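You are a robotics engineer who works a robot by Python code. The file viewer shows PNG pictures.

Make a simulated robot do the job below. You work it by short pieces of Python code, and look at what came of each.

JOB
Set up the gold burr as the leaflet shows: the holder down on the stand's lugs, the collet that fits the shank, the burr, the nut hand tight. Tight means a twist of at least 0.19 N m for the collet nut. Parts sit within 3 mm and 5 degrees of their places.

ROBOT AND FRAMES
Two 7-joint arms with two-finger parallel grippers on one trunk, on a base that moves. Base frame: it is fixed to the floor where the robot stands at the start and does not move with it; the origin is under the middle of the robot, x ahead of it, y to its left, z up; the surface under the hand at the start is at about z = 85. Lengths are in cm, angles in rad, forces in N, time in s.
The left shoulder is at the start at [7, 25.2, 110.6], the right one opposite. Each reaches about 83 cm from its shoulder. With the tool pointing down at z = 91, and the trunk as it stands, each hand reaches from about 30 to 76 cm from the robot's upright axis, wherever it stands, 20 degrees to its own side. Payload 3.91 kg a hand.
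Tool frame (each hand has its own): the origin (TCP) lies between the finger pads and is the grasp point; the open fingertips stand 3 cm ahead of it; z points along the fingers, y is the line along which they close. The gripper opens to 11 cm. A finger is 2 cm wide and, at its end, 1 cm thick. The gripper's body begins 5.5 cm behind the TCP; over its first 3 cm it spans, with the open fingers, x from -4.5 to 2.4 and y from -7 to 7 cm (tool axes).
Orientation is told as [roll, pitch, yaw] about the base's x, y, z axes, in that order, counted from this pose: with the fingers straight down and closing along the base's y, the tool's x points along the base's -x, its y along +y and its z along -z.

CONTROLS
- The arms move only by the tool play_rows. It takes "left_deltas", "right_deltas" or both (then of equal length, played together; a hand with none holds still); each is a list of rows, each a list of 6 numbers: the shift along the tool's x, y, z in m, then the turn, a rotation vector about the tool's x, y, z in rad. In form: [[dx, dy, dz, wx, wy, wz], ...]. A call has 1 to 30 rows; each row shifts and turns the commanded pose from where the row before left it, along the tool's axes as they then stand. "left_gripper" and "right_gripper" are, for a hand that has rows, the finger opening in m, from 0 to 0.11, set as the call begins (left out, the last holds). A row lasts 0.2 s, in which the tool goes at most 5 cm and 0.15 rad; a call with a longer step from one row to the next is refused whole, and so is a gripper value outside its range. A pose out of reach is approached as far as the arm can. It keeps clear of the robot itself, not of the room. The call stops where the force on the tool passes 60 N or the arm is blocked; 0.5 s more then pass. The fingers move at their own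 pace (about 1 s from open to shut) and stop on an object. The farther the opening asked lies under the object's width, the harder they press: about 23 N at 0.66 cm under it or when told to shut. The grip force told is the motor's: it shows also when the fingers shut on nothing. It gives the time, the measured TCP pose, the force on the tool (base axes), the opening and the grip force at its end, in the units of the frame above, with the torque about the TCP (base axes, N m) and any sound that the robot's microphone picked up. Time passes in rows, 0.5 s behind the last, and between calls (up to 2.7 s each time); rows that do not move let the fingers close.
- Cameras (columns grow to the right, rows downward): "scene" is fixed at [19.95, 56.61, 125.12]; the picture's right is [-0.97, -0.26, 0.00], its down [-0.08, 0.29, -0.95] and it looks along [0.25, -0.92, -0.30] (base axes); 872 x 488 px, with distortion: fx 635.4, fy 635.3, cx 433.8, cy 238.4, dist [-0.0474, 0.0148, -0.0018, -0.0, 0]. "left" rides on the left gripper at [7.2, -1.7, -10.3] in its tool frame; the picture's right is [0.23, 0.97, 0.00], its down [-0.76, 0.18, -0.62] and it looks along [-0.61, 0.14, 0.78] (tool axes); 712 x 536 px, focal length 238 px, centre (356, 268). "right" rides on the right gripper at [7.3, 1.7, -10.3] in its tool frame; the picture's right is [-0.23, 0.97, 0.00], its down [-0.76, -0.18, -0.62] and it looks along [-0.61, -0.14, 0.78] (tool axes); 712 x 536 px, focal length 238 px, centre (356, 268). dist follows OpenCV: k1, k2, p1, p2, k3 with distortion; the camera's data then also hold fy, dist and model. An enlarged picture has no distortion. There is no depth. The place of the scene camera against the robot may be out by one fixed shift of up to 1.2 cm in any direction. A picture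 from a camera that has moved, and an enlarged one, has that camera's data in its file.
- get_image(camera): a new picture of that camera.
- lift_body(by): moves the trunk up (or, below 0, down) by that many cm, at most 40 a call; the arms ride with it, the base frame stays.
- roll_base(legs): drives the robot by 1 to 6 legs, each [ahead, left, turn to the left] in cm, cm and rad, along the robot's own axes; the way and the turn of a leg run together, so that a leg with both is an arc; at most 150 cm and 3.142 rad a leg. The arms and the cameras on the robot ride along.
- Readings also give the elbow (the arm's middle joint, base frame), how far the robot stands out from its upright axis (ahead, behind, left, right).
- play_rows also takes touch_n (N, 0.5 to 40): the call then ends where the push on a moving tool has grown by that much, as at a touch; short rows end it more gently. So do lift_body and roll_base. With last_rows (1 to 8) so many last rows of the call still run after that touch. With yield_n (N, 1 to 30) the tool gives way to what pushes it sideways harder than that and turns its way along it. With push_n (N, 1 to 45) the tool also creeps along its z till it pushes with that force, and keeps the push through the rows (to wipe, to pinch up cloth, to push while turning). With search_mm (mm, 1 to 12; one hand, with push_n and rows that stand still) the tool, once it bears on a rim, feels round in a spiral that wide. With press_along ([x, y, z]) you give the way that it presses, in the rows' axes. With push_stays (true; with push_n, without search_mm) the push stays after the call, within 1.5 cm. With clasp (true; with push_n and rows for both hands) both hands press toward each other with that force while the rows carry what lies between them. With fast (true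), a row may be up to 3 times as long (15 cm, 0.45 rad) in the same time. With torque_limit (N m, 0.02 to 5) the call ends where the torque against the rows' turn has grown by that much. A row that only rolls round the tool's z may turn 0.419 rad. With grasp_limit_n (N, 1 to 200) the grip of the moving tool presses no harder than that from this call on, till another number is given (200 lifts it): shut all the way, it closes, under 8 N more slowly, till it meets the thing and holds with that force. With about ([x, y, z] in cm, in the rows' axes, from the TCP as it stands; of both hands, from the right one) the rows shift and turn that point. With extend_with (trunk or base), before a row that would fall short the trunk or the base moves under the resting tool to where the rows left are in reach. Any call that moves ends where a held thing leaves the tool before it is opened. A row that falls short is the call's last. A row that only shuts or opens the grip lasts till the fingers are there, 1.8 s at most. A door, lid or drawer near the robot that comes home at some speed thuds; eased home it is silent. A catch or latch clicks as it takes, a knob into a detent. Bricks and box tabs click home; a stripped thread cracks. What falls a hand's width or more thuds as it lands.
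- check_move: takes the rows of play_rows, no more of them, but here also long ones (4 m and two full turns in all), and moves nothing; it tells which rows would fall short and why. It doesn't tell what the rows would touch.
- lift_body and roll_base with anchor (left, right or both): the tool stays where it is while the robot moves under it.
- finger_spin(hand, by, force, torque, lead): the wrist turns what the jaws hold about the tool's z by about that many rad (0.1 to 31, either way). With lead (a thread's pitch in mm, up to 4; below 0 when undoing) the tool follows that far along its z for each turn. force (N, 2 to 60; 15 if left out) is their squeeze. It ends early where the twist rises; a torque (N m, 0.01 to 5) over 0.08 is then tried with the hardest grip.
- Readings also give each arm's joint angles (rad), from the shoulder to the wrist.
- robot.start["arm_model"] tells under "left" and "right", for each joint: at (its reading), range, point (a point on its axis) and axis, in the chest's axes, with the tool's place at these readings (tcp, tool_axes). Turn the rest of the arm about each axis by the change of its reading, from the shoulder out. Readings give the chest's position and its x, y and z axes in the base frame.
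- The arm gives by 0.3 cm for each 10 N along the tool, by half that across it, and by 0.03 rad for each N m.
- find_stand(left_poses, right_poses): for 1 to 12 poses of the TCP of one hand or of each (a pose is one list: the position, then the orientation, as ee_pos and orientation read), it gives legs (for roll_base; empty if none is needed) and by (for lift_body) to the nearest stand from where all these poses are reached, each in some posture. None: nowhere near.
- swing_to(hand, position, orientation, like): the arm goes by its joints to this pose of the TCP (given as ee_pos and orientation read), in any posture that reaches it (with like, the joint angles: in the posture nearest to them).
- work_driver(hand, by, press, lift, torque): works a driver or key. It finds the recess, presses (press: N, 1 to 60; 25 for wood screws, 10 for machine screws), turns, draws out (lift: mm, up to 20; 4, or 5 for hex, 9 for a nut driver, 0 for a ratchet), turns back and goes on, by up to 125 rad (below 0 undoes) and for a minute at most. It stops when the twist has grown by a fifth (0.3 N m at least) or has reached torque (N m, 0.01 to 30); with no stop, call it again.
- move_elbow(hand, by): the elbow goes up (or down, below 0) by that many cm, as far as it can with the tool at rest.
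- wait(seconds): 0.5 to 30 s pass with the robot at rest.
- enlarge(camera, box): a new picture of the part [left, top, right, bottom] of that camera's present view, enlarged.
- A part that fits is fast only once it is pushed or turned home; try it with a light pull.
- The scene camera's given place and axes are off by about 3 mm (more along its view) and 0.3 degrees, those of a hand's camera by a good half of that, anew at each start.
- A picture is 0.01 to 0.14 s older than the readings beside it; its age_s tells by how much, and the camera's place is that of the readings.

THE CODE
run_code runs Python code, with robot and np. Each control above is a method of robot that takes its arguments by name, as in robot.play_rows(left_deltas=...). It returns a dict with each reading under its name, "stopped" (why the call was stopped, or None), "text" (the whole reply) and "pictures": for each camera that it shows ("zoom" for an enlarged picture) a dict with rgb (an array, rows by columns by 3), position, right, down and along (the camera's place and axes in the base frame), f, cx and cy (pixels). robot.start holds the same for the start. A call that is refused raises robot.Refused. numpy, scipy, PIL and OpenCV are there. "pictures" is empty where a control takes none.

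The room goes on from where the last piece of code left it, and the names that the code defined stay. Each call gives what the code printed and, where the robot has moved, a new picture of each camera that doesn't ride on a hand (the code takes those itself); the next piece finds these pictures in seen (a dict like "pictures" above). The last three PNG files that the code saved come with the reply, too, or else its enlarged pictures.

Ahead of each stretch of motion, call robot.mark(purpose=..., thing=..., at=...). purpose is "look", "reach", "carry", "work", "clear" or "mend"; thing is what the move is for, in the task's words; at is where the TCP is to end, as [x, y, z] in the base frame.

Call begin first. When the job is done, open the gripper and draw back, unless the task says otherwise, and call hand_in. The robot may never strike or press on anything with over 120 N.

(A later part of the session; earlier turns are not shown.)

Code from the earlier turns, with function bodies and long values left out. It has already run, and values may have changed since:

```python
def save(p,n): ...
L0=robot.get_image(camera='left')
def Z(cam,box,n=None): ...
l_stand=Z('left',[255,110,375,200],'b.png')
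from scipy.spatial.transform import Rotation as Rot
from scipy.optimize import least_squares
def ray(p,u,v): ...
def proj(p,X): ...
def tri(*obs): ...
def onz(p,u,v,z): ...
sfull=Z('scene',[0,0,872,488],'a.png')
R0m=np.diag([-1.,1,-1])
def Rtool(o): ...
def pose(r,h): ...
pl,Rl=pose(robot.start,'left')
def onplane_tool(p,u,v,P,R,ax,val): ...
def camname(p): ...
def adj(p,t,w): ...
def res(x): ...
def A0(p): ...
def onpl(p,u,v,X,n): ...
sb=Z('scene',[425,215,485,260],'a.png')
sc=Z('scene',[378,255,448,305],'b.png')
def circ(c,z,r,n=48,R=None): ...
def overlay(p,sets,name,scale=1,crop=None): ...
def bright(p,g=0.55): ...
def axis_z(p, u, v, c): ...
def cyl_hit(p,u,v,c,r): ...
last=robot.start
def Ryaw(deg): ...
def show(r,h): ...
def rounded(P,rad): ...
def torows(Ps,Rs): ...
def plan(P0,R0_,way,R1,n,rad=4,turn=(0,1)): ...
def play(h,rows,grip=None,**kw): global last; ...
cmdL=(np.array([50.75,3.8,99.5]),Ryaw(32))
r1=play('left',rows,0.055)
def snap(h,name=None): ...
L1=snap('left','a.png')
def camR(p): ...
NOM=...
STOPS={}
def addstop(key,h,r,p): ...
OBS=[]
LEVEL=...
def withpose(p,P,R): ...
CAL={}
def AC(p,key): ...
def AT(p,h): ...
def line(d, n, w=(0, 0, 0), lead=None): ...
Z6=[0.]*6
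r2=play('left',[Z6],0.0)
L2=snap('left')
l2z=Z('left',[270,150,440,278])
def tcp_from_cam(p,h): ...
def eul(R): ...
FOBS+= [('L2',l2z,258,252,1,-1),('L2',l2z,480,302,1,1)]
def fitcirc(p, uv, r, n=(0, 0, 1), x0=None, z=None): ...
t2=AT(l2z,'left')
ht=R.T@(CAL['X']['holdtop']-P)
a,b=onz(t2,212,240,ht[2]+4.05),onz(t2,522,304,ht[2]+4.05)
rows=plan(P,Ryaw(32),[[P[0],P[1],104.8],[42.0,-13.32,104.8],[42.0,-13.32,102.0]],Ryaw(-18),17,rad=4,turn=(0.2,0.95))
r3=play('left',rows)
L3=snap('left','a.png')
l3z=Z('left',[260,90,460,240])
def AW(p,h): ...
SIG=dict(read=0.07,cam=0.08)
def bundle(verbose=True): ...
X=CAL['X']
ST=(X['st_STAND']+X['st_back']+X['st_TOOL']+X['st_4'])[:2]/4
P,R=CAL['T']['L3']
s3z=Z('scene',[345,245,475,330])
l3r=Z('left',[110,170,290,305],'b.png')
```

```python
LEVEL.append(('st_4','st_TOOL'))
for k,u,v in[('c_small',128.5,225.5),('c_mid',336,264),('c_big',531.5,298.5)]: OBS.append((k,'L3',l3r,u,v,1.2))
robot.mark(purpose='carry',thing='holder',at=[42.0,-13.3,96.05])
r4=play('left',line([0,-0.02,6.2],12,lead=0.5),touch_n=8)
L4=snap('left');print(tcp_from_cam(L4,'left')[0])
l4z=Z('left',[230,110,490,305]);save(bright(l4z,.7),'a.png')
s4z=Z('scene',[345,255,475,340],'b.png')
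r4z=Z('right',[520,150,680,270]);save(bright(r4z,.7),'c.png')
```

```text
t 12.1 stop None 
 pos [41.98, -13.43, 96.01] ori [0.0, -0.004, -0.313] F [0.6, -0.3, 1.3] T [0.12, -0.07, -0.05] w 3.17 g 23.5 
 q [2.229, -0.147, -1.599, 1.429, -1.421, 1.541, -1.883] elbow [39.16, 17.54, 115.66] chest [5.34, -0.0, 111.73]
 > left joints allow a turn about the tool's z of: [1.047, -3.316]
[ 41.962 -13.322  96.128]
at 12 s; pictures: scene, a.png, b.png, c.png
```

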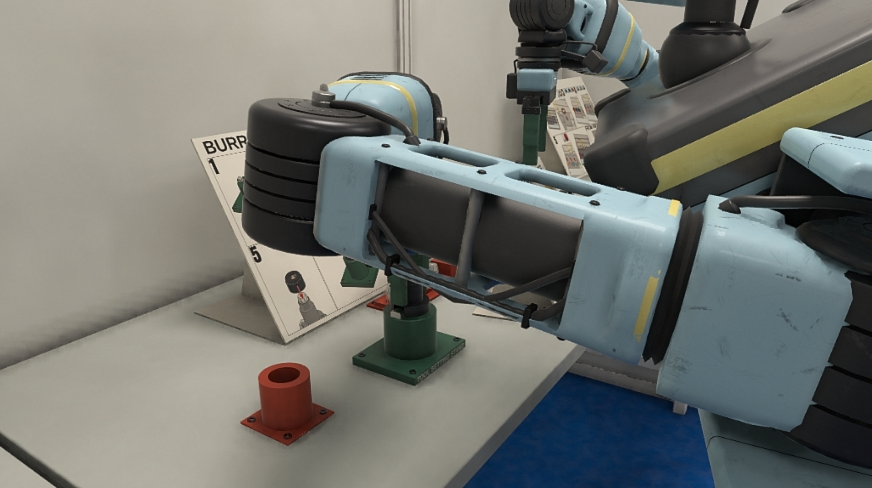

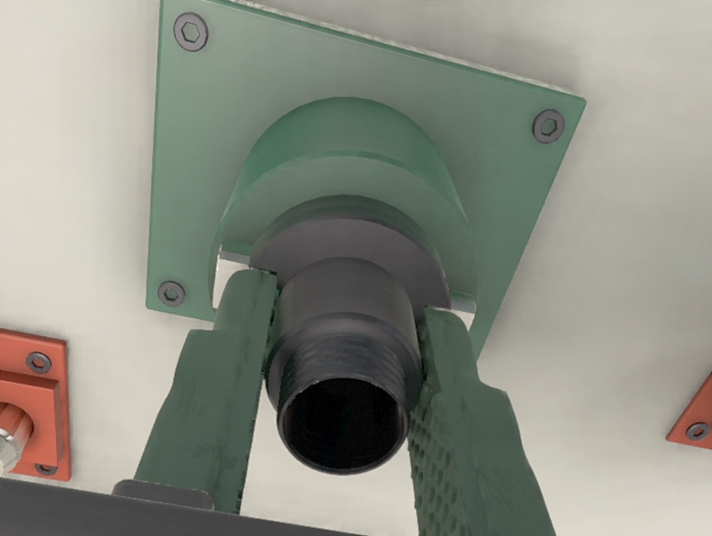

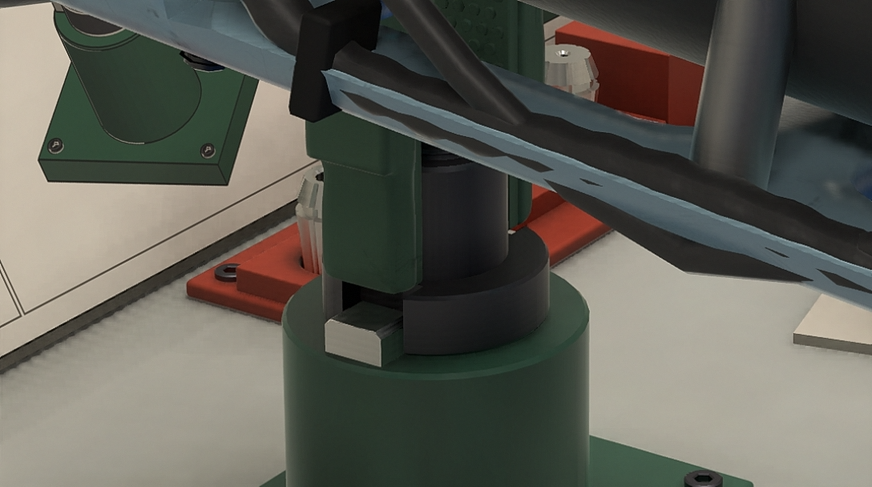

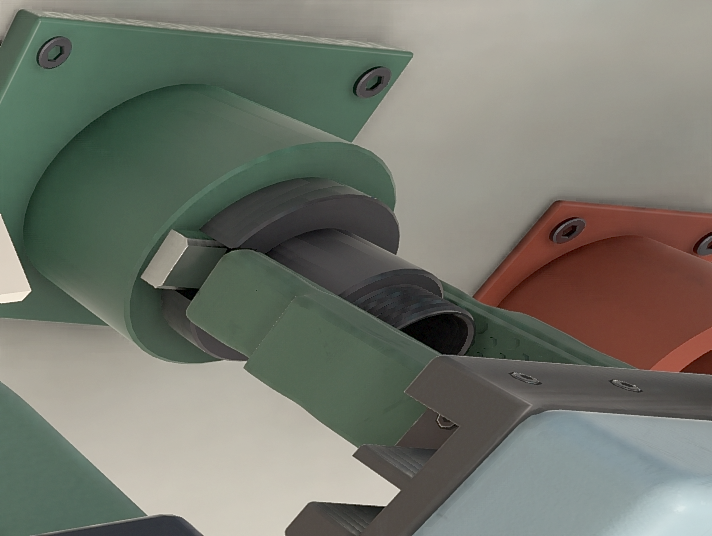

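```python
addstop('L4','left',r4,L4)
for k,u,v in[('st_STAND',190.5,31.5),('st_TOOL',548.5,126),('st_4',171,294)]: OBS.append((k,'L4',l4z,u,v,1.2))
AM=robot.start['arm_model']
def fk(h,q,r=None):
    r=r or last;m=AM[h];Cp=np.array(r['chest position']);Ca=np.array(r['chest axes']).T
    R=np.eye(3);t=np.zeros(3);J=[];A=[]
    for i in range(7):
        p=np.array(m['point'][i]);a=np.array(m['axis'][i]);J.append(Cp+Ca@(R@p+t));A.append(Ca@R@a)
        Ri=Rot.from_rotvec(a*(q[i]-m['at'][i])).as_matrix();t=t+R@(p-Ri@p);R=R@Ri
    return Cp+Ca@(R@np.array(m['tcp'])+t),Ca@R@np.array(m['tool_axes']).T,np.array(J),np.array(A)
def simrows(h,q,rows):
    q=np.array(q,float);P,R,_,_=fk(h,q);out=[];lim=np.array(AM[h]['range'])
    for row in rows:
        P=P+R@np.array(row[:3])*100;R=R@Rot.from_rotvec(row[3:]).as_matrix()
        for it in range(8):
            p,r,J,A=fk(h,q);e=np.r_[(P-p)/100,Rot.from_matrix(R@r.T).as_rotvec()]
            Jm=np.vstack([np.cross(A,p-J).T/100,A.T]);q=np.clip(q+0.6*np.linalg.pinv(Jm,1e-3)@e,lim[:,0],lim[:,1])
        out.append((q.copy(),fk(h,q)[2],P.copy()))
    return out
o=simrows('left',robot.start['left_joint angles'],plan(pl,Rl,[[50.75,3.8,108],cmdL[0]],cmdL[1],13,rad=8));print(o[-1][0],o[-1][1][3],r1['left_joint angles'],r1['left_elbow'])
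def segd(a,b,c,d):
    t=np.linspace(0,1,80)[:,None];return np.linalg.norm((a+(b-a)*t)[:,None]-(c+(d-c)*t)[None],axis=2).min()
Sc=CAL['c']['S'][0];P4=np.array([41.97,-13.35,96.05])
for tgt,yaw in[([48,12,120],0),([48,12,125],0),([55,12,122],0),([58,15,122],0),([42,10,122],0),([50,20,125],0),([55,10,115],0),([60,20,115],0),([45,10,103],-18)]:
    rows=plan(P4,Ryaw(-18),[[41.97,-13.35,106],tgt],Ryaw(yaw),16,rad=5)
    q,J,_=simrows('left',r4['left_joint angles'],rows)[-1]
    print(tgt,q,J[3],[round(min(segd(J[1],J[3],Sc,np.array(x)),segd(J[3],J[5],Sc,np.array(x)),segd(J[5],np.array(tgt),Sc,np.array(x))),1) for x in([42,-13.3,97],[42,-13.3,105],[47.3,-32.4,89],[43.9,-42.8,94])],robot.check_move(left_deltas=rows)['text'][:60])
```

```text
[ 2.151  0.293 -1.426  1.574 -1.504  1.734 -1.292] [ 39.689  31.977 113.487] [2.307, 0.298, -1.632, 1.576, -1.358, 1.578, -1.309] [39.04, 31.9, 117.7]
[48, 12, 120] [ 2.543  0.43  -1.359  1.471 -1.16   1.989 -1.965] [ 34.974  36.412 125.343] [np.float64(5.3), np.float64(3.1), np.float64(5.4), np.float64(3.1)] every row is in reach
[48, 12, 125] [ 2.684  0.378 -1.442  1.312 -1.074  2.007 -2.053] [ 33.233  34.728 129.242] [np.float64(8.3), np.float64(6.2), np.float64(8.3), np.float64(6.0)] every row is in reach
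[55, 12, 122] [ 2.582  0.277 -1.448  1.061 -1.248  2.007 -2.252] [ 35.699  31.431 126.839] [np.float64(7.4), np.float64(5.0), np.float64(7.4), np.float64(4.8)] every row is in reach
[58, 15, 122] [ 2.585  0.264 -1.497  0.907 -1.29   2.007 -2.414] [ 35.791  31.001 126.836] [np.float64(7.5), np.float64(5.1), np.float64(7.5), np.float64(4.9)] every row is in reach
[42, 10, 122] [ 2.589  0.425 -1.29   1.612 -1.042  1.998 -1.768] [ 34.202  36.296 126.813] [np.float64(6.4), np.float64(4.2), np.float64(6.4), np.float64(4.1)] every row is in reach
[50, 20, 125] [ 2.729  0.527 -1.555  1.301 -1.086  2.007 -2.247] [ 31.174  39.358 129.074] [np.float64(7.4), np.float64(5.6), np.float64(7.5), np.float64(5.4)] every row is in reach
[55, 10, 115] [ 2.463  0.316 -1.454  1.247 -1.288  1.899 -2.14 ] [ 37.155  32.707 123.235] [np.float64(4.8), np.float64(2.2), np.float64(4.9), np.float64(2.3)] every row is in reach
[60, 20, 115] [ 2.455  0.422 -1.492  1.07  -1.371  1.931 -2.442] [ 36.388  36.114 122.526] [np.float64(3.6), np.float64(1.1), np.float64(3.7), np.float64(1.5)] every row is in reach
[45, 10, 103] [ 2.294  0.526 -1.483  1.886 -1.335  1.694 -2.072] [ 36.623  39.319 117.43 ] [np.float64(0.6), np.float64(2.9), np.float64(0.3), np.float64(2.4)] every row is in reach
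at 12 s; pictures: scene
```

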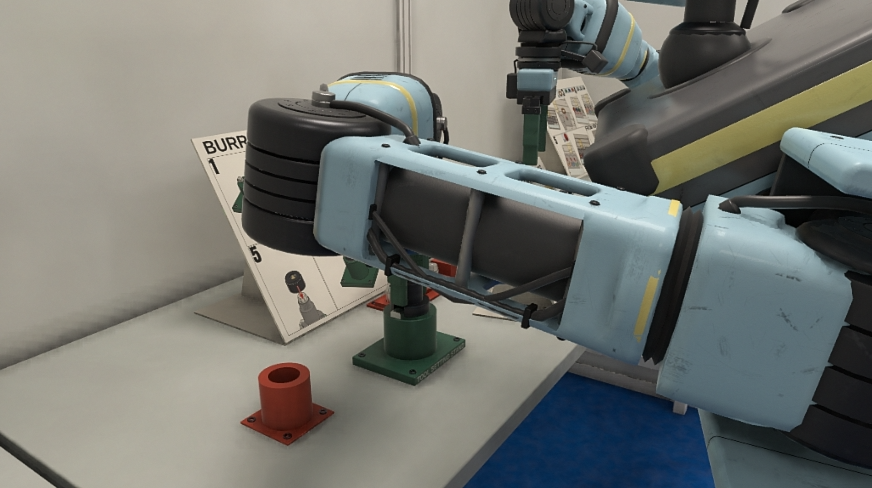

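```python
bundle(False)
X=CAL['X'];ST=(X['st_STAND']+X['st_back']+X['st_TOOL']+X['st_4'])[:2]/4;print(ST,X['c_mid'],X['burr_tip'])
E1,E2=np.array([33.7,-27.3,103.8]),np.array([30.9,-57.1,103.8])
Pr0=CAL['T']['R0'][0]
for tgt,yaw in[([47.3,-32.36,90],0),([43.9,-42.8,94.3],0),([43.9,-42.8,94.3],-18),([42,-13.3,99],0),([23,-67,88.3],0)]:
    rows=plan(Pr0,Ryaw(0),[[tgt[0],tgt[1],109],tgt],Ryaw(yaw),16,rad=6)
    q,J,_=simrows('right',last['right_joint angles'],rows)[-1]
    print(tgt,q,J[3],J[5],segd(J[3],J[5],E1,E2),segd(J[1],J[3],E1,E2),robot.check_move(right_deltas=rows)['text'][:200])
sr=Z('scene',[480,0,680,112],'a.png')
c=X['c_mid'];scc=AC(sc,'S')
for n,u,v in[('top',436,188),('topL',388,190),('topR',485,189),('coneL',375,228),('coneR',500,226),('tapL',373,249),('tapR',502,246),('footL',383,330),('footR',495,328),('holeL',377,332),('holeR',501,330)]:print(n,axis_z(scc,u,v,c))
sbb=AC(sb,'S');c=X['burr_tip']
for n,u,v in[('tip',381,97),('aL',351,146),('aR',410,146),('bL',343,190),('bR',417,190),('cL',341,245),('cR',417,246),('sL',360,258),('sR',398,258),('fL',360,462),('fR',398,462),('hL',355,461),('hR',402,461)]:print(n,axis_z(sbb,u,v,c))
```

```text
cost 33.09728106057652 135
[[ 0.005  0.575 -0.683  1.412 -0.837 -0.077]
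 [ 0.08   0.082 -0.067 -0.171 -0.025 -0.345]
 [-0.148  0.09   0.019 -2.972  0.359 -0.789]] fg [0.005 0.067 0.006]
L2 [50.787  3.834 94.895] [ 0.001 -0.003  0.559] [-0.073  0.104  0.045]
L3 [ 42.013 -13.278 102.024] [ 0.    -0.002 -0.313] [-0.027  0.022  0.054]
L4 [ 42.003 -13.333  96.061] [-0.    -0.003 -0.313] [0.023 0.097 0.051]
outliers []
[ 41.947 -13.297] [ 47.279 -32.366  88.703] [ 43.871 -42.813  94.26 ]
[47.3, -32.36, 90] [-0.31   2.333  0.494  1.943  1.925 -0.984  0.753] [ 26.437 -48.298 125.207] [ 47.5   -32.509 109.088] 13.143164243145053 20.69325066504471 every row is in reach
[43.9, -42.8, 94.3] [-0.031  1.993  0.38   1.943  1.846 -1.262  0.522] [ 17.012 -55.105 121.891] [ 44.076 -42.945 113.379] 12.791749145594649 22.84123602670748 every row is in reach
[43.9, -42.8, 94.3] [-0.015  2.01   0.352  1.943  1.86  -1.244  0.83 ] [ 17.081 -54.884 122.408] [ 44.075 -42.945 113.379] 12.941534364009186 23.15550811566559 every row is in reach
[42, -13.3, 99] [-0.375  2.566  1.013  2.075  2.029 -1.186  1.274] [ 30.763 -41.191 128.091] [ 42.468 -14.365 118.291] 18.838766369803746 20.9050232595692 right hand would fall short: row 9, 10, 11, 12, 13, 14 (row 9: the arm would meet the other arm; short by 3.5 cm and 0.0 rad; the last pose is in reach with the trunk moved by -20.0 cm; with extend_wi
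[23, -67, 88.3] [-0.835  1.077  1.364  1.779  1.466 -1.585 -0.273] [ -5.623 -55.903 107.197] [ 23.138 -67.104 107.342] 13.147571388292334 27.585555457553312 every row is in reach
top (np.float64(88.708), 0.021)
topL (np.float64(88.688), 0.797)
topR (np.float64(88.682), -0.771)
coneL (np.float64(88.034), 1.017)
coneR (np.float64(88.039), -1.009)
tapL (np.float64(87.67), 1.054)
tapR (np.float64(87.691), -1.039)
footL (np.float64(86.252), 0.912)
footR (np.float64(86.258), -0.913)
holeL (np.float64(86.219), 1.01)
holeR (np.float64(86.223), -1.011)
tip (np.float64(94.261), 0.004)
aL (np.float64(93.46), 0.468)
aR (np.float64(93.467), -0.454)
bL (np.float64(92.74), 0.589)
bR (np.float64(92.748), -0.569)
cL (np.float64(91.837), 0.616)
cR (np.float64(91.829), -0.576)
sL (np.float64(91.624), 0.317)
sR (np.float64(91.628), -0.28)
fL (np.float64(88.228), 0.298)
fR (np.float64(88.233), -0.305)
hL (np.float64(88.245), 0.377)
hR (np.float64(88.251), -0.368)
at 12 s; pictures: scene, a.png
```

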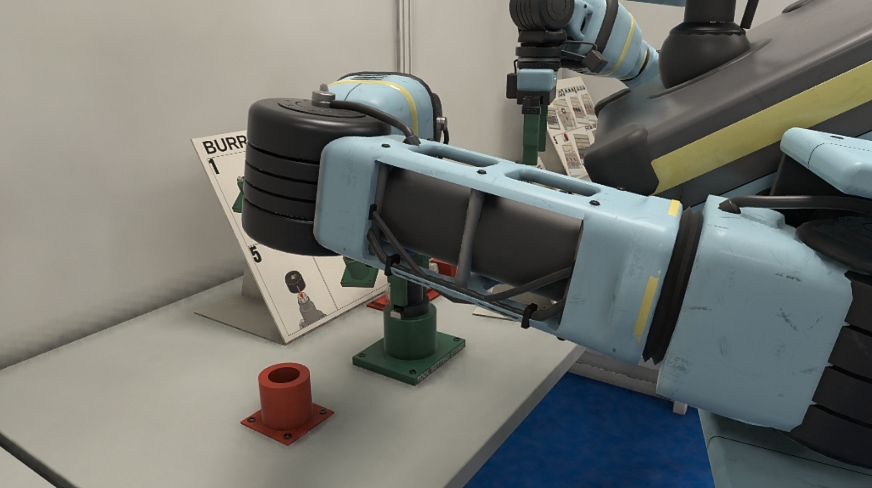

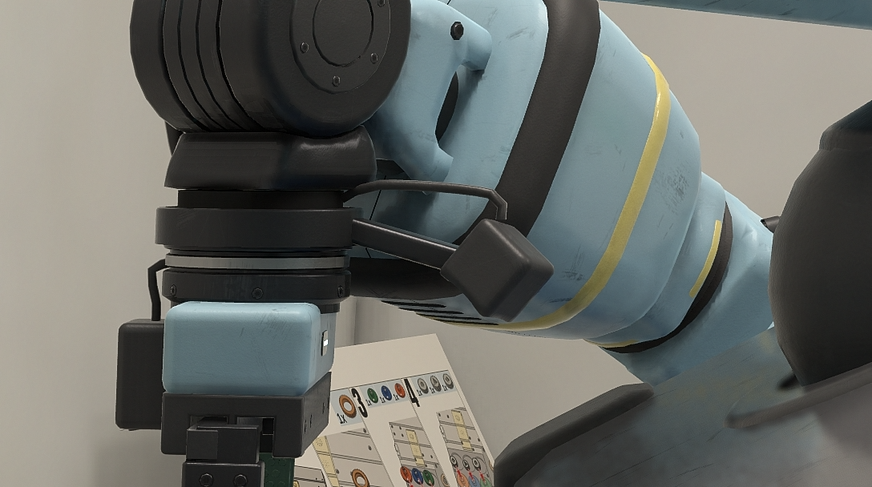

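```python
robot.mark(purpose='clear',thing='holder',at=[50,9,126])
play('left',[Z6],0.055)
rows=plan(CAL['T']['L4'][0]-[0,0,0.2],Ryaw(-18),[[42.0,-13.33,108],[50,9,126]],Rtool([-0.17,0,np.radians(-18)]),15,rad=7,turn=(0.25,1))
print(np.abs(np.array(rows)).max(0),robot.check_move(left_deltas=rows)['text'])
r5=play('left',rows)
robot.mark(purpose='reach',thing='collet that fits the shank',at=[47.28,-32.37,90.3])
rows=plan(Pr0,Ryaw(0),[[47.28,-32.37,109.6],[47.28,-32.37,93.3]],Ryaw(-10),14,rad=9,turn=(0,0.8))
print(np.abs(np.array(rows)).max(0),robot.check_move(right_deltas=rows)['text'])
r6=play('right',rows,0.04)
R6=snap('right','a.png');addstop('R6','right',r6,R6)
r6z=Z('right',[260,120,460,270],'b.png')
s6z=Z('scene',[350,225,490,325],'c.png')
```

```text
t 13.1 stop None 
 pos [41.99, -13.43, 96.02] ori [0.0, -0.004, -0.313] F [-0.3, -0.2, -0.1] T [-0.01, -0.01, 0.02] w 5.48 g 0.1 
 q [2.229, -0.147, -1.599, 1.429, -1.421, 1.541, -1.881] elbow [39.16, 17.54, 115.66] chest [5.36, -0.01, 111.72]
 > left joints allow a turn about the tool's z of: [1.047, -3.665]
[0.001 0.033 0.034 0.03  0.    0.   ] every row is in reach
t 16.6 stop None 
 pos [50.01, 9.07, 125.95] ori [-0.168, -0.003, -0.317] F [0.0, -0.9, -0.9] T [0.01, 0.03, 0.0] w 5.48 g 0.0 
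 q [2.635, 0.307, -1.379, 1.143, -1.047, 1.981, -2.403] elbow [34.41, 32.42, 128.35] chest [5.36, -0.01, 111.72]
 > left joints allow a turn about the tool's z of: [0.524, -5.585]
[0.03  0.015 0.032 0.    0.    0.031] every row is in reach
t 19.7 stop None 
 pos [47.25, -32.53, 93.29] ori [-0.001, 0.004, -0.177] F [-0.5, 0.4, -1.2] T [0.01, 0.03, -0.01] w 3.97 g 0.0 
 q [-0.227, 2.337, 0.487, 1.943, 1.997, -1.04, 0.89] elbow [25.05, -47.77, 126.85] chest [5.37, -0.01, 111.72]
 > right joints allow a turn about the tool's z of: [2.269, -4.014]
at 20 s; pictures: scene, a.png, b.png, c.png
```

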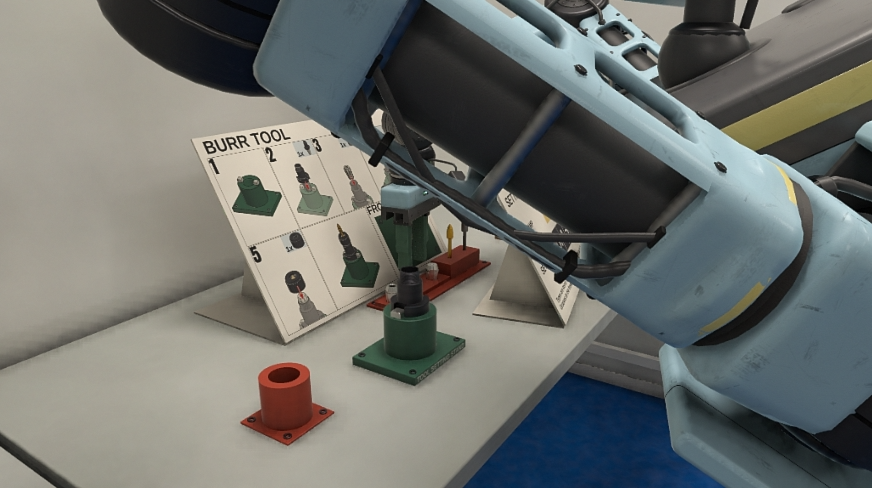

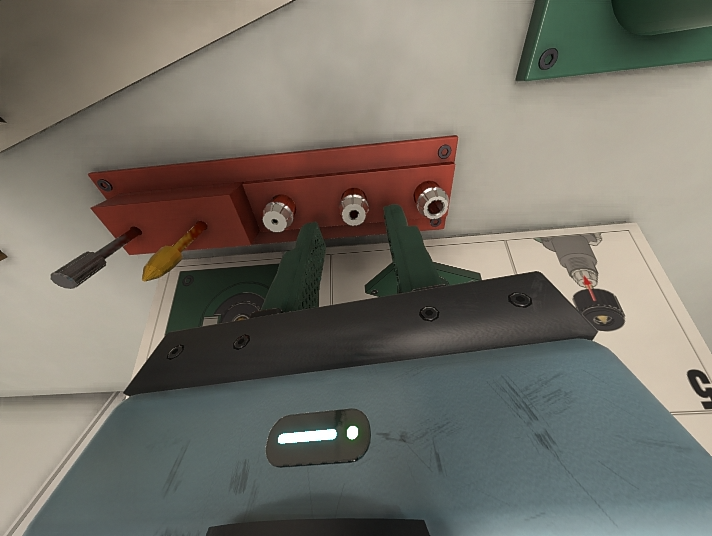

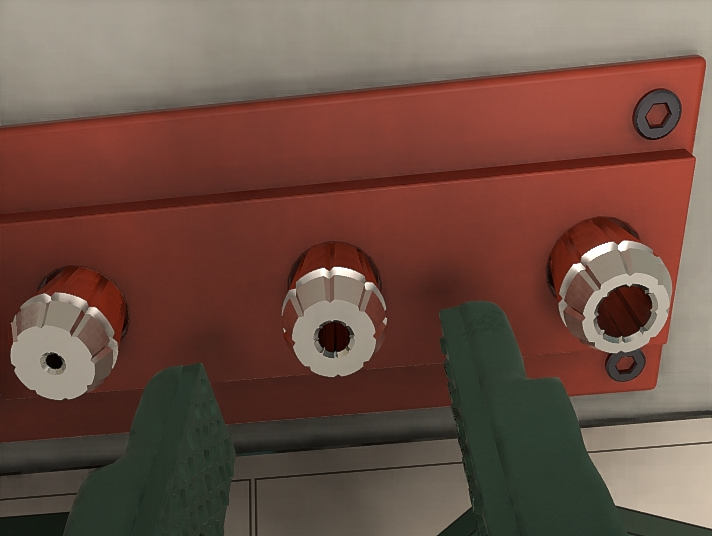

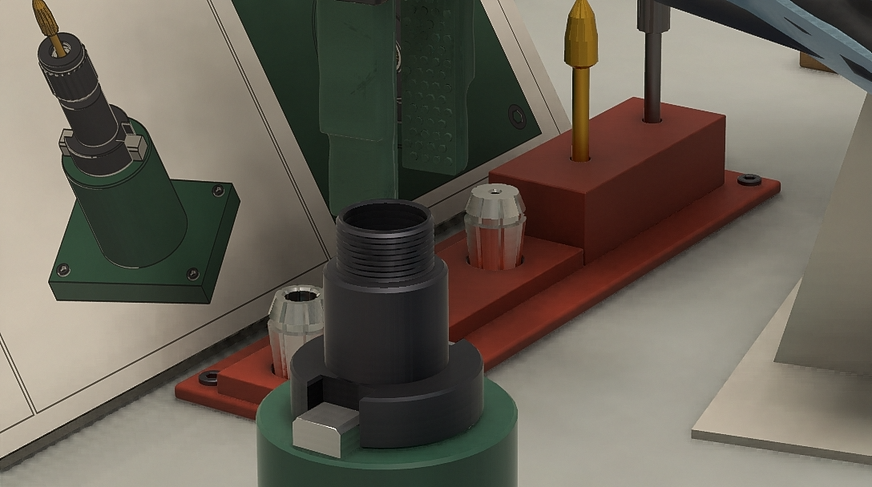

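```python
r6b=Z('right',[80,165,240,285]);save(bright(r6b,.7),'a.png')
r6s=Z('right',[470,10,630,130]);save(bright(r6s,.7),'b.png')
s6f=Z('scene',[375,230,465,280]);save(bright(s6f,.6),'c.png')
```

```text
at 20 s; pictures: a.png, b.png, c.png
```

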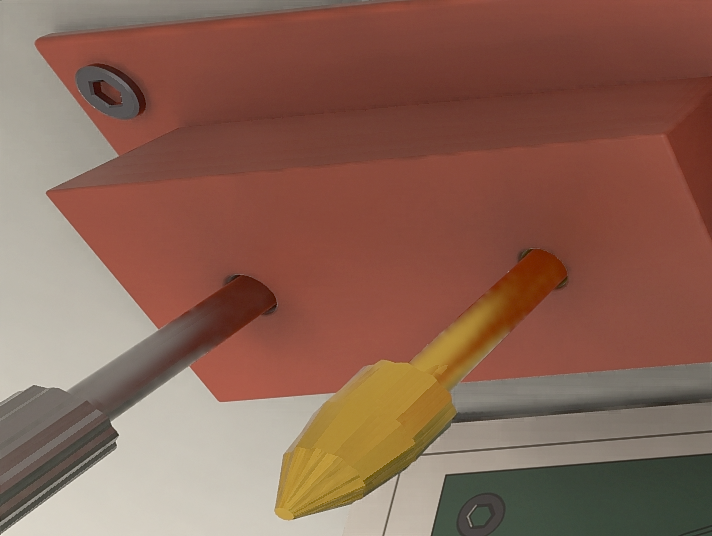

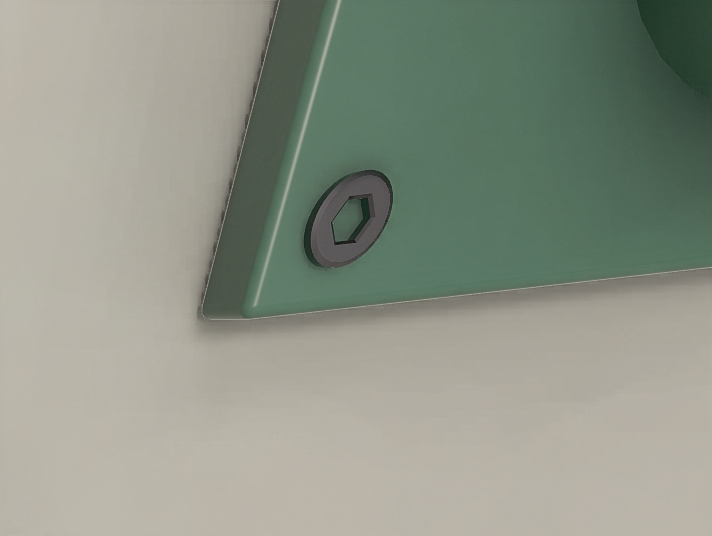

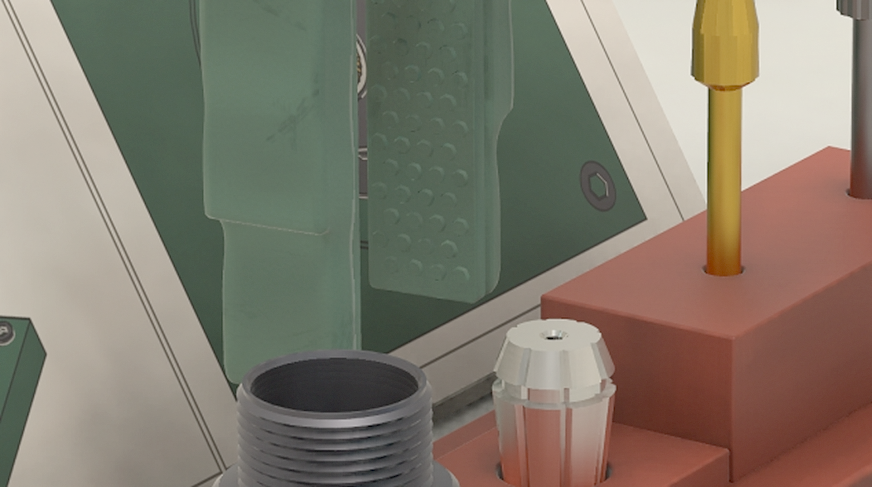

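```python
for k,u,v in[('c_small',52.5,363),('c_mid',334,339),('c_big',625,312.5)]: OBS.append((k,'R6',r6z,u,v,1.2))
OBS+= [('burr_tip','R6',r6b,284,513,1.5),('burr_foot','R6',r6b,543,269,2),('st_4','R6',r6s,350,219,1.5)]
OBS+= [('burr_tip','S',sb,381,97,2),('c_mid','S',sc,436.5,189,2),('c_small','S',sc,622,91,2),('c_big','S',sc,233.5,296,2)]
FOBS+= [('R6',r6z,203,363,1,-1),('R6',r6z,235,455,-1,-1),('R6',r6z,439,310,1,1)]
bundle(False)
X=CAL['X'];P,R=CAL['T']['R6'];print('collet in tool',R.T@(X['c_mid']-P),X['c_mid'],X['burr_tip'],X['burr_foot'])
def fingers(P,R,w):
    fg=CAL['fg'];return np.array([P+R@[sx*(0.95+fg[0]),sy*(w/2+fg[1]),z] for sx in(-1,1) for sy in(-1,1) for z in 2.85+fg[2]-np.arange(0,4,0.25)])
ST=(X['st_STAND']+X['st_back']+X['st_TOOL']+X['st_4'])[:2]/4;print(ST)
overlay(bright(AC(s6f,'S'),.6),[fingers(P,R,3.97),circ(ST,96.83,1.075)],'a.png',1.5)
```

```text
cost 37.27972133048721 167
[[ 0.055  0.504 -0.656  1.628 -0.383 -0.637]
 [ 0.094  0.087 -0.08   0.248  0.019 -0.019]
 [-0.139  0.089  0.017 -3.436  0.379 -0.281]] fg [0.008 0.074 0.018]
L3 [ 42.011 -13.286 102.028] [ 0.    -0.002 -0.313] [-0.029  0.014  0.058]
L4 [ 42.002 -13.342  96.062] [-0.    -0.003 -0.313] [0.022 0.088 0.052]
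R6 [ 47.331 -32.456  93.296] [-0.001  0.005 -0.178] [0.081 0.074 0.006]
outliers []
collet in tool [0.057 0.056 4.587] [ 47.262 -32.391  88.709] [ 43.843 -42.833  94.275] [ 43.856 -42.849  88.278]
[ 41.921 -13.308]
at 20 s; pictures: a.png
```

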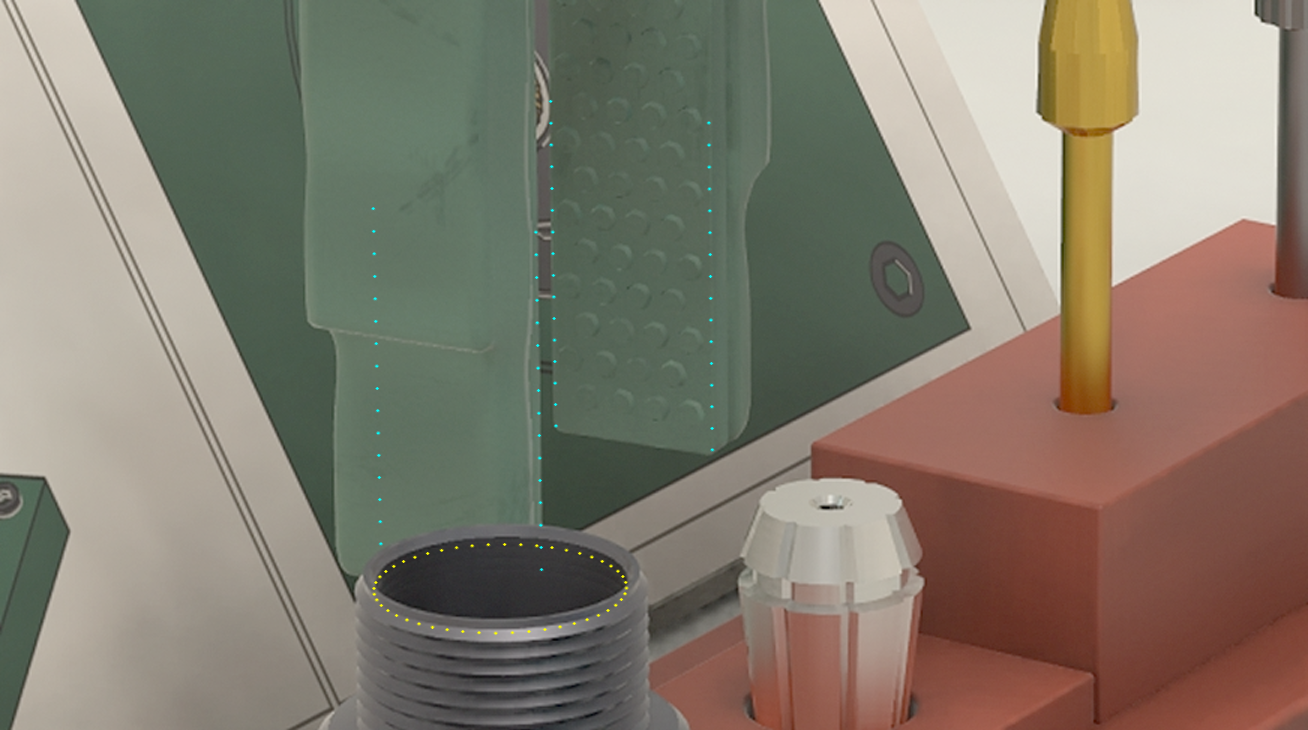

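```python
robot.mark(purpose='reach',thing='collet that fits the shank',at=[47.26,-32.39,90.3])
play('right',line([0.05,0.055,3.0],5,w=(0,-0.004,0),lead=0.5))
r7=play('right',[Z6],0.0)
R7=snap('right');addstop('R7','right',r7,R7)
r7z=Z('right',[250,140,470,305]);save(bright(r7z,.7),'a.png')
s7z=Z('scene',[375,240,465,290]);save(bright(s7z,.6),'b.png')
```

```text
t 21.1 stop None 
 pos [47.28, -32.48, 90.28] ori [-0.001, 0.002, -0.177] F [-0.6, -0.5, 0.0] T [-0.01, -0.02, 0.0] w 3.97 g 0.1 
 q [-0.291, 2.349, 0.471, 1.944, 1.95, -0.97, 0.916] elbow [26.46, -47.83, 125.73] chest [5.36, -0.01, 111.72]
 > right joints allow a turn about the tool's z of: [2.094, -4.014]
t 21.6 stop None 
 pos [47.26, -32.48, 90.27] ori [0.003, -0.008, -0.177] F [-0.2, 0.3, -0.5] T [-0.01, 0.01, 0.01] w 2.01 g 23.4 
 q [-0.288, 2.346, 0.468, 1.951, 1.939, -0.962, 0.922] elbow [26.49, -48.02, 125.9] chest [5.36, -0.01, 111.72]
 > right joints allow a turn about the tool's z of: [2.094, -4.014]
at 22 s; pictures: scene, a.png, b.png
```

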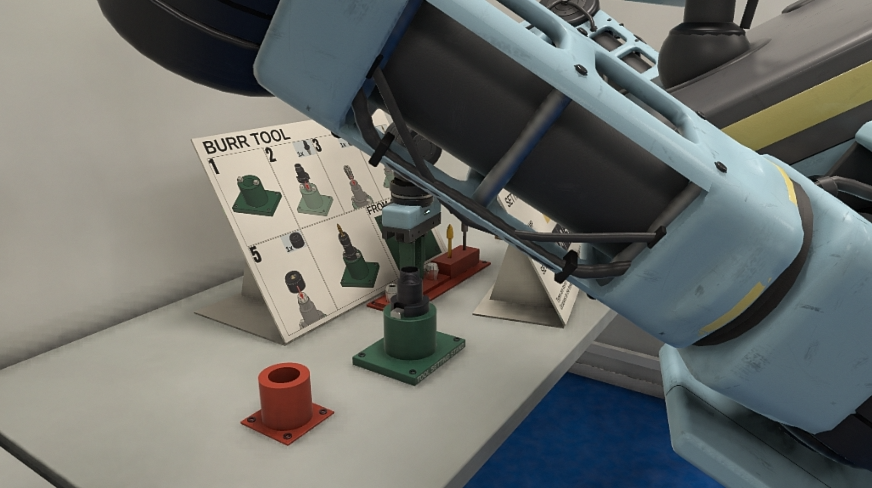

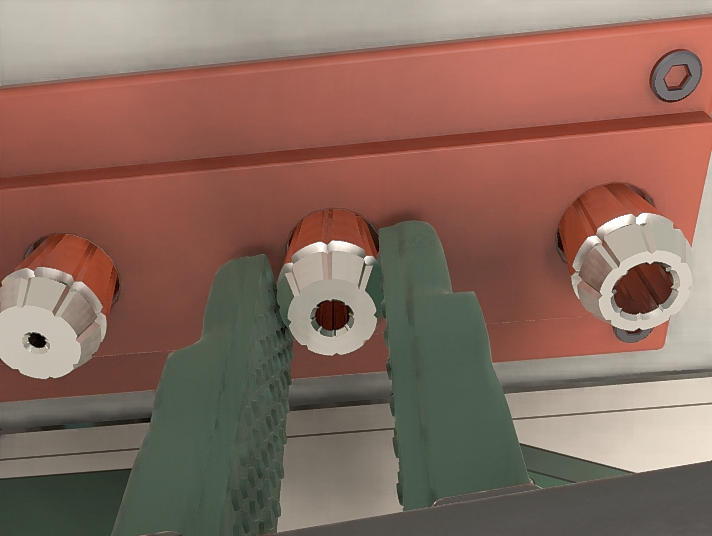

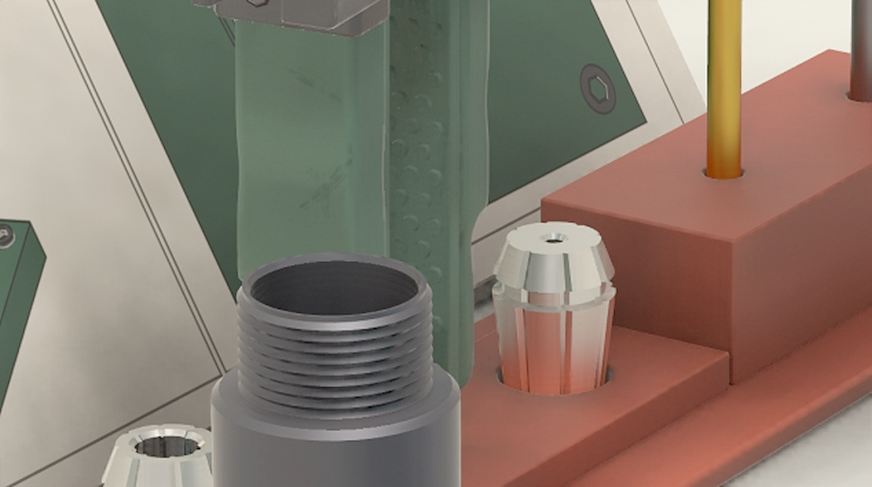

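```python
for k,u,v in[('c_small',36.5,342),('c_big',644,289.5)]: OBS.append((k,'R7',r7z,u,v,1.2))
robot.mark(purpose='carry',thing='collet that fits the shank',at=[41.92,-13.31,99.9])
cmd=np.array([47.27,-32.42,90.3])
rows=plan(cmd,Ryaw(-10),[[47.27,-32.42,96],[45.5,-26,104.8],[41.92,-13.31,104.8],[41.92,-13.31,102.4]],Ryaw(-10),17,rad=[3,5,2.5])
print(np.abs(np.array(rows)).max(0));ck=robot.check_move(right_deltas=rows)['text'];print(ck)
if ck=='every row is in reach':
    r8=play('right',rows)
    R8=snap('right');addstop('R8','right',r8,R8)
    r8z=Z('right',[235,85,475,265]);save(bright(r8z,.7),'a.png')
    s8z=Z('scene',[365,235,455,285]);save(bright(s8z,.7),'b.png')
    L8=snap('left','c.png')
```

```text
[0.012 0.024 0.021 0.    0.    0.   ]
every row is in reach
t 25.4 stop None 
 pos [41.88, -13.31, 102.43] ori [0.002, -0.002, -0.179] F [-0.1, -0.1, -0.3] T [-0.01, 0.03, 0.0] w 1.98 g 23.3 
 q [-0.464, 2.529, 1.223, 2.051, 2.009, -1.374, 1.487] elbow [31.54, -42.26, 126.3] chest [5.37, -0.02, 111.73]
 > right joints allow a turn about the tool's z of: [1.571, -4.538]
at 25 s; pictures: scene, a.png, b.png, c.png
```

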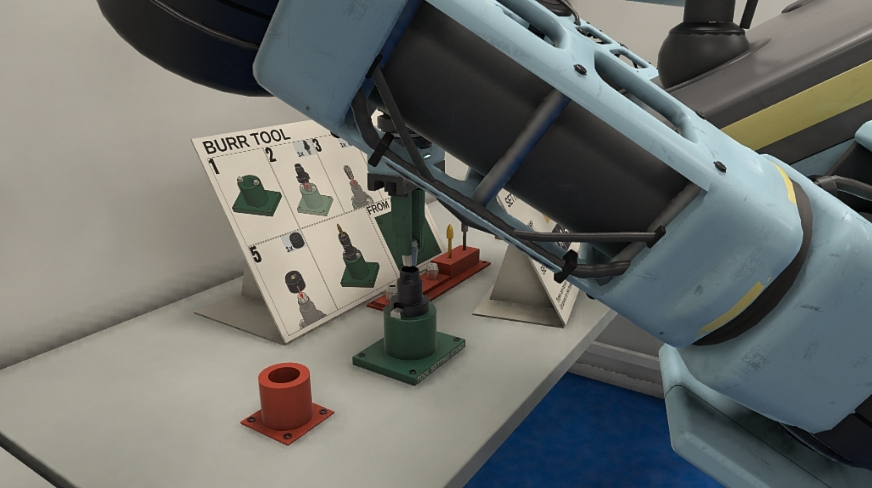

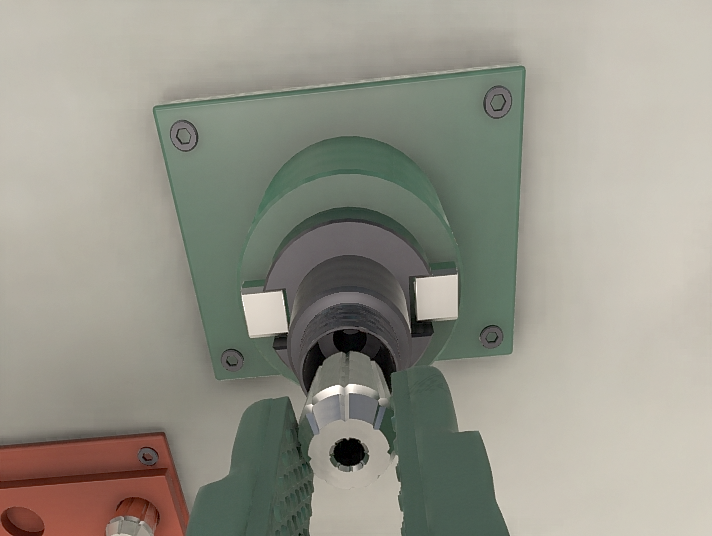

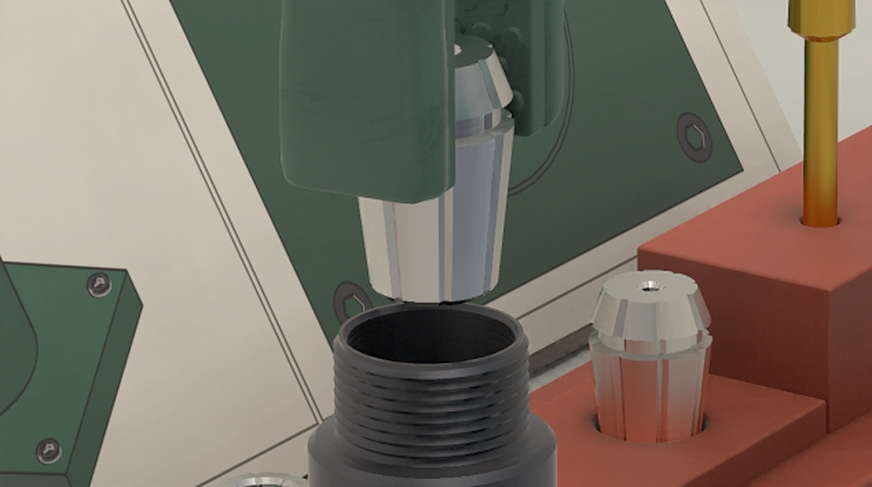

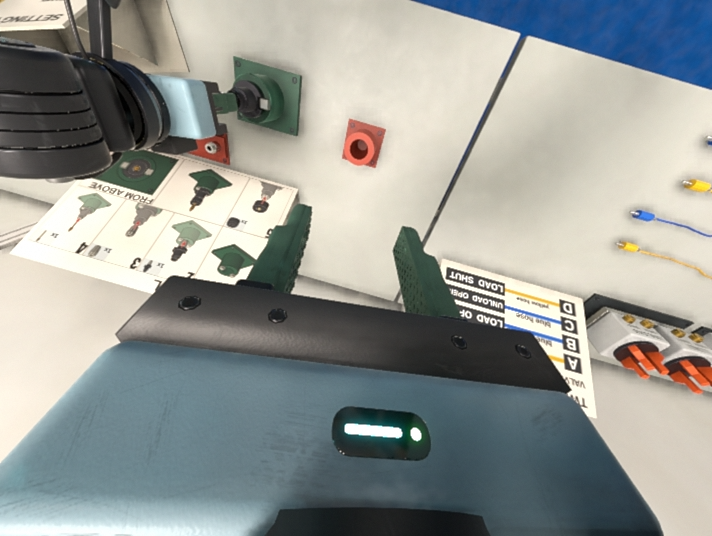

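```python
for k,u,v in[('st_STAND',183.5,135.5),('st_TOOL',497.5,102),('st_4',231.5,360.5),('st_back',491,337),('lugB',264.5,314),('lugA',436,297)]: OBS.append((k,'R8',r8z,u,v,1.0))
bundle(False)
X=CAL['X'];ST=(X['st_STAND']+X['st_back']+X['st_TOOL']+X['st_4'])[:2]/4
P,R=CAL['T']['R8'];s=AC(s8z,'S')
zt=axis_z(s,431,334,ST);print('holder top',zt,'collet bottom',axis_z(s,434,281,ST))
ht=R.T@(np.r_[ST,zt[0]]-P);ct=onz(AT(r8z,'right'),349,455,1.6);print('holder in tool',ht,'collet top in tool',ct)
d=ht[:2]-ct[:2];print(d)
assert np.abs(d).max()<0.2
robot.mark(purpose='carry',thing='collet that fits the shank',at=[41.92,-13.31,99.85])
r9=play('right',line([-0.03,d[1],ht[2]-2.87-0.05],8,lead=0.4),touch_n=4)
R9=snap('right')
r9z=Z('right',[235,85,475,265]);save(bright(r9z,.7),'a.png')
s9z=Z('scene',[365,240,455,290]);save(bright(s9z,.7),'b.png')
```

```text
cost 43.537224788395434 195
[[ 0.052  0.511 -0.631  1.863 -0.17  -0.618]
 [ 0.093  0.086 -0.083  0.208  0.285  0.057]
 [-0.133  0.087  0.018 -3.554  0.131 -0.451]] fg [0.009 0.076 0.022]
R6 [ 47.329 -32.465  93.287] [-0.001  0.005 -0.178] [ 0.079  0.065 -0.003]
R7 [ 47.321 -32.461  90.308] [ 0.004 -0.005 -0.178] [0.061 0.019 0.038]
R8 [ 41.895 -13.258 102.398] [ 0.002  0.    -0.178] [ 0.015  0.052 -0.032]
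outliers [('burr_foot', 'L0', array([ 2. , -1.1]))]
holder top (np.float64(96.951), -0.015) collet bottom (np.float64(97.67), -0.062)
holder in tool [-0.03  -0.059  5.447] collet top in tool [0.066 0.003 1.6  ]
[-0.096 -0.062]
t 27.3 stop None 
 pos [41.98, -13.31, 100.05] ori [0.002, -0.002, -0.177] F [-0.2, -0.3, 3.1] T [-0.02, -0.01, -0.01] w 1.98 g 23.1 
 q [-0.494, 2.532, 1.185, 2.073, 1.96, -1.326, 1.504] elbow [32.14, -41.92, 125.1] chest [5.35, -0.01, 111.73]
 > right joints allow a turn about the tool's z of: [1.396, -4.538]
at 27 s; pictures: scene, a.png, b.png
```

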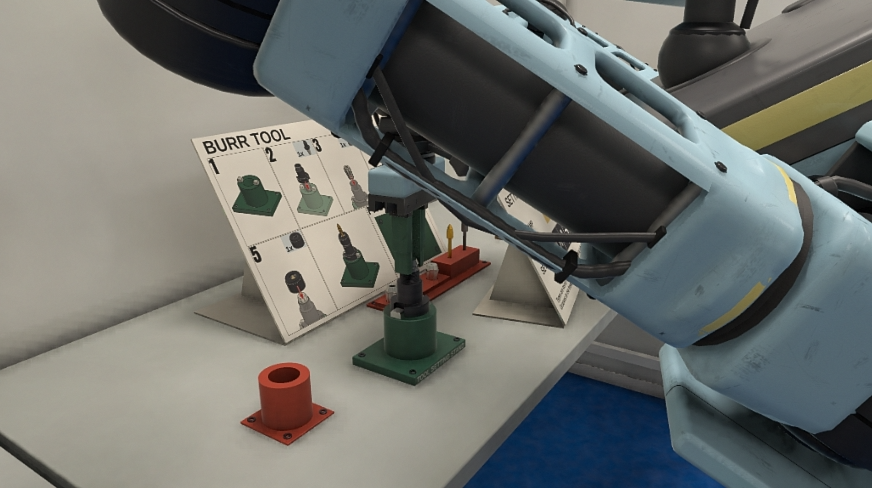

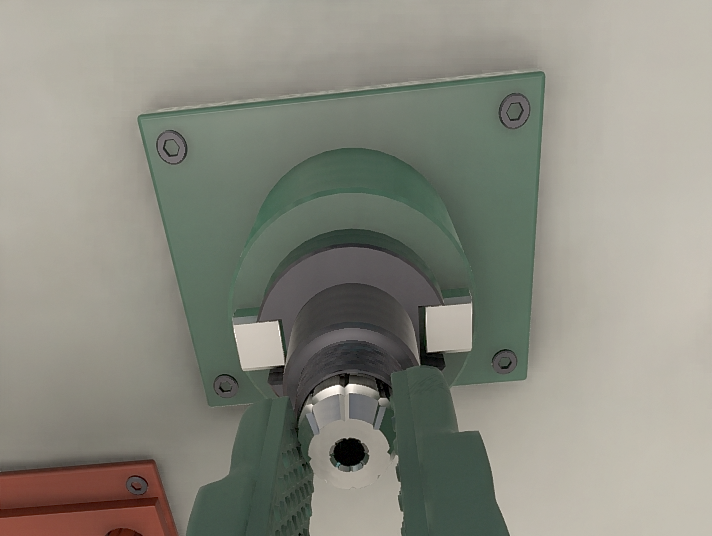

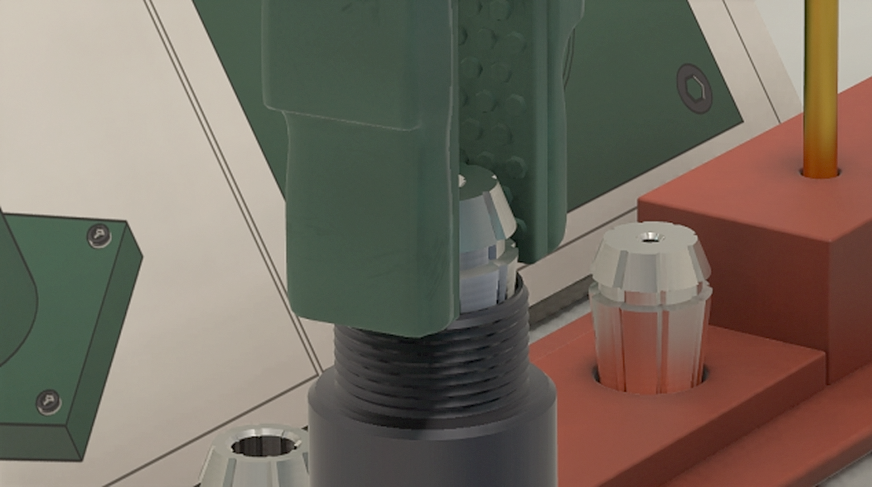

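```python
addstop('R9','right',r9,R9)
for k,u,v in[('st_STAND',171.5,147),('st_TOOL',514.5,110.5),('st_4',225.5,386),('st_back',504.5,361.5),('lugB',258.5,346),('lugA',448.5,328)]: OBS.append((k,'R9',r9z,u,v,1.0))
robot.mark(purpose='clear',thing='collet that fits the shank',at=[41.95,-13.3,103])
r10=play('right',[Z6],0.03)
r10z=Z('right',[295,170,415,260]);save(bright(r10z,.7),'a.png')
s10z=Z('scene',[365,240,455,290]);save(bright(s10z,.7),'b.png')
```

```text
t 27.9 stop None 
 pos [41.86, -13.44, 99.99] ori [0.0, -0.002, -0.177] F [-0.4, -0.3, 0.6] T [0.04, -0.01, 0.01] w 2.98 g 0.1 
 q [-0.496, 2.534, 1.183, 2.075, 1.958, -1.325, 1.504] elbow [31.84, -41.96, 125.25] chest [5.37, -0.01, 111.72]
 > right joints allow a turn about the tool's z of: [1.396, -4.538]
at 28 s; pictures: scene, a.png, b.png
```

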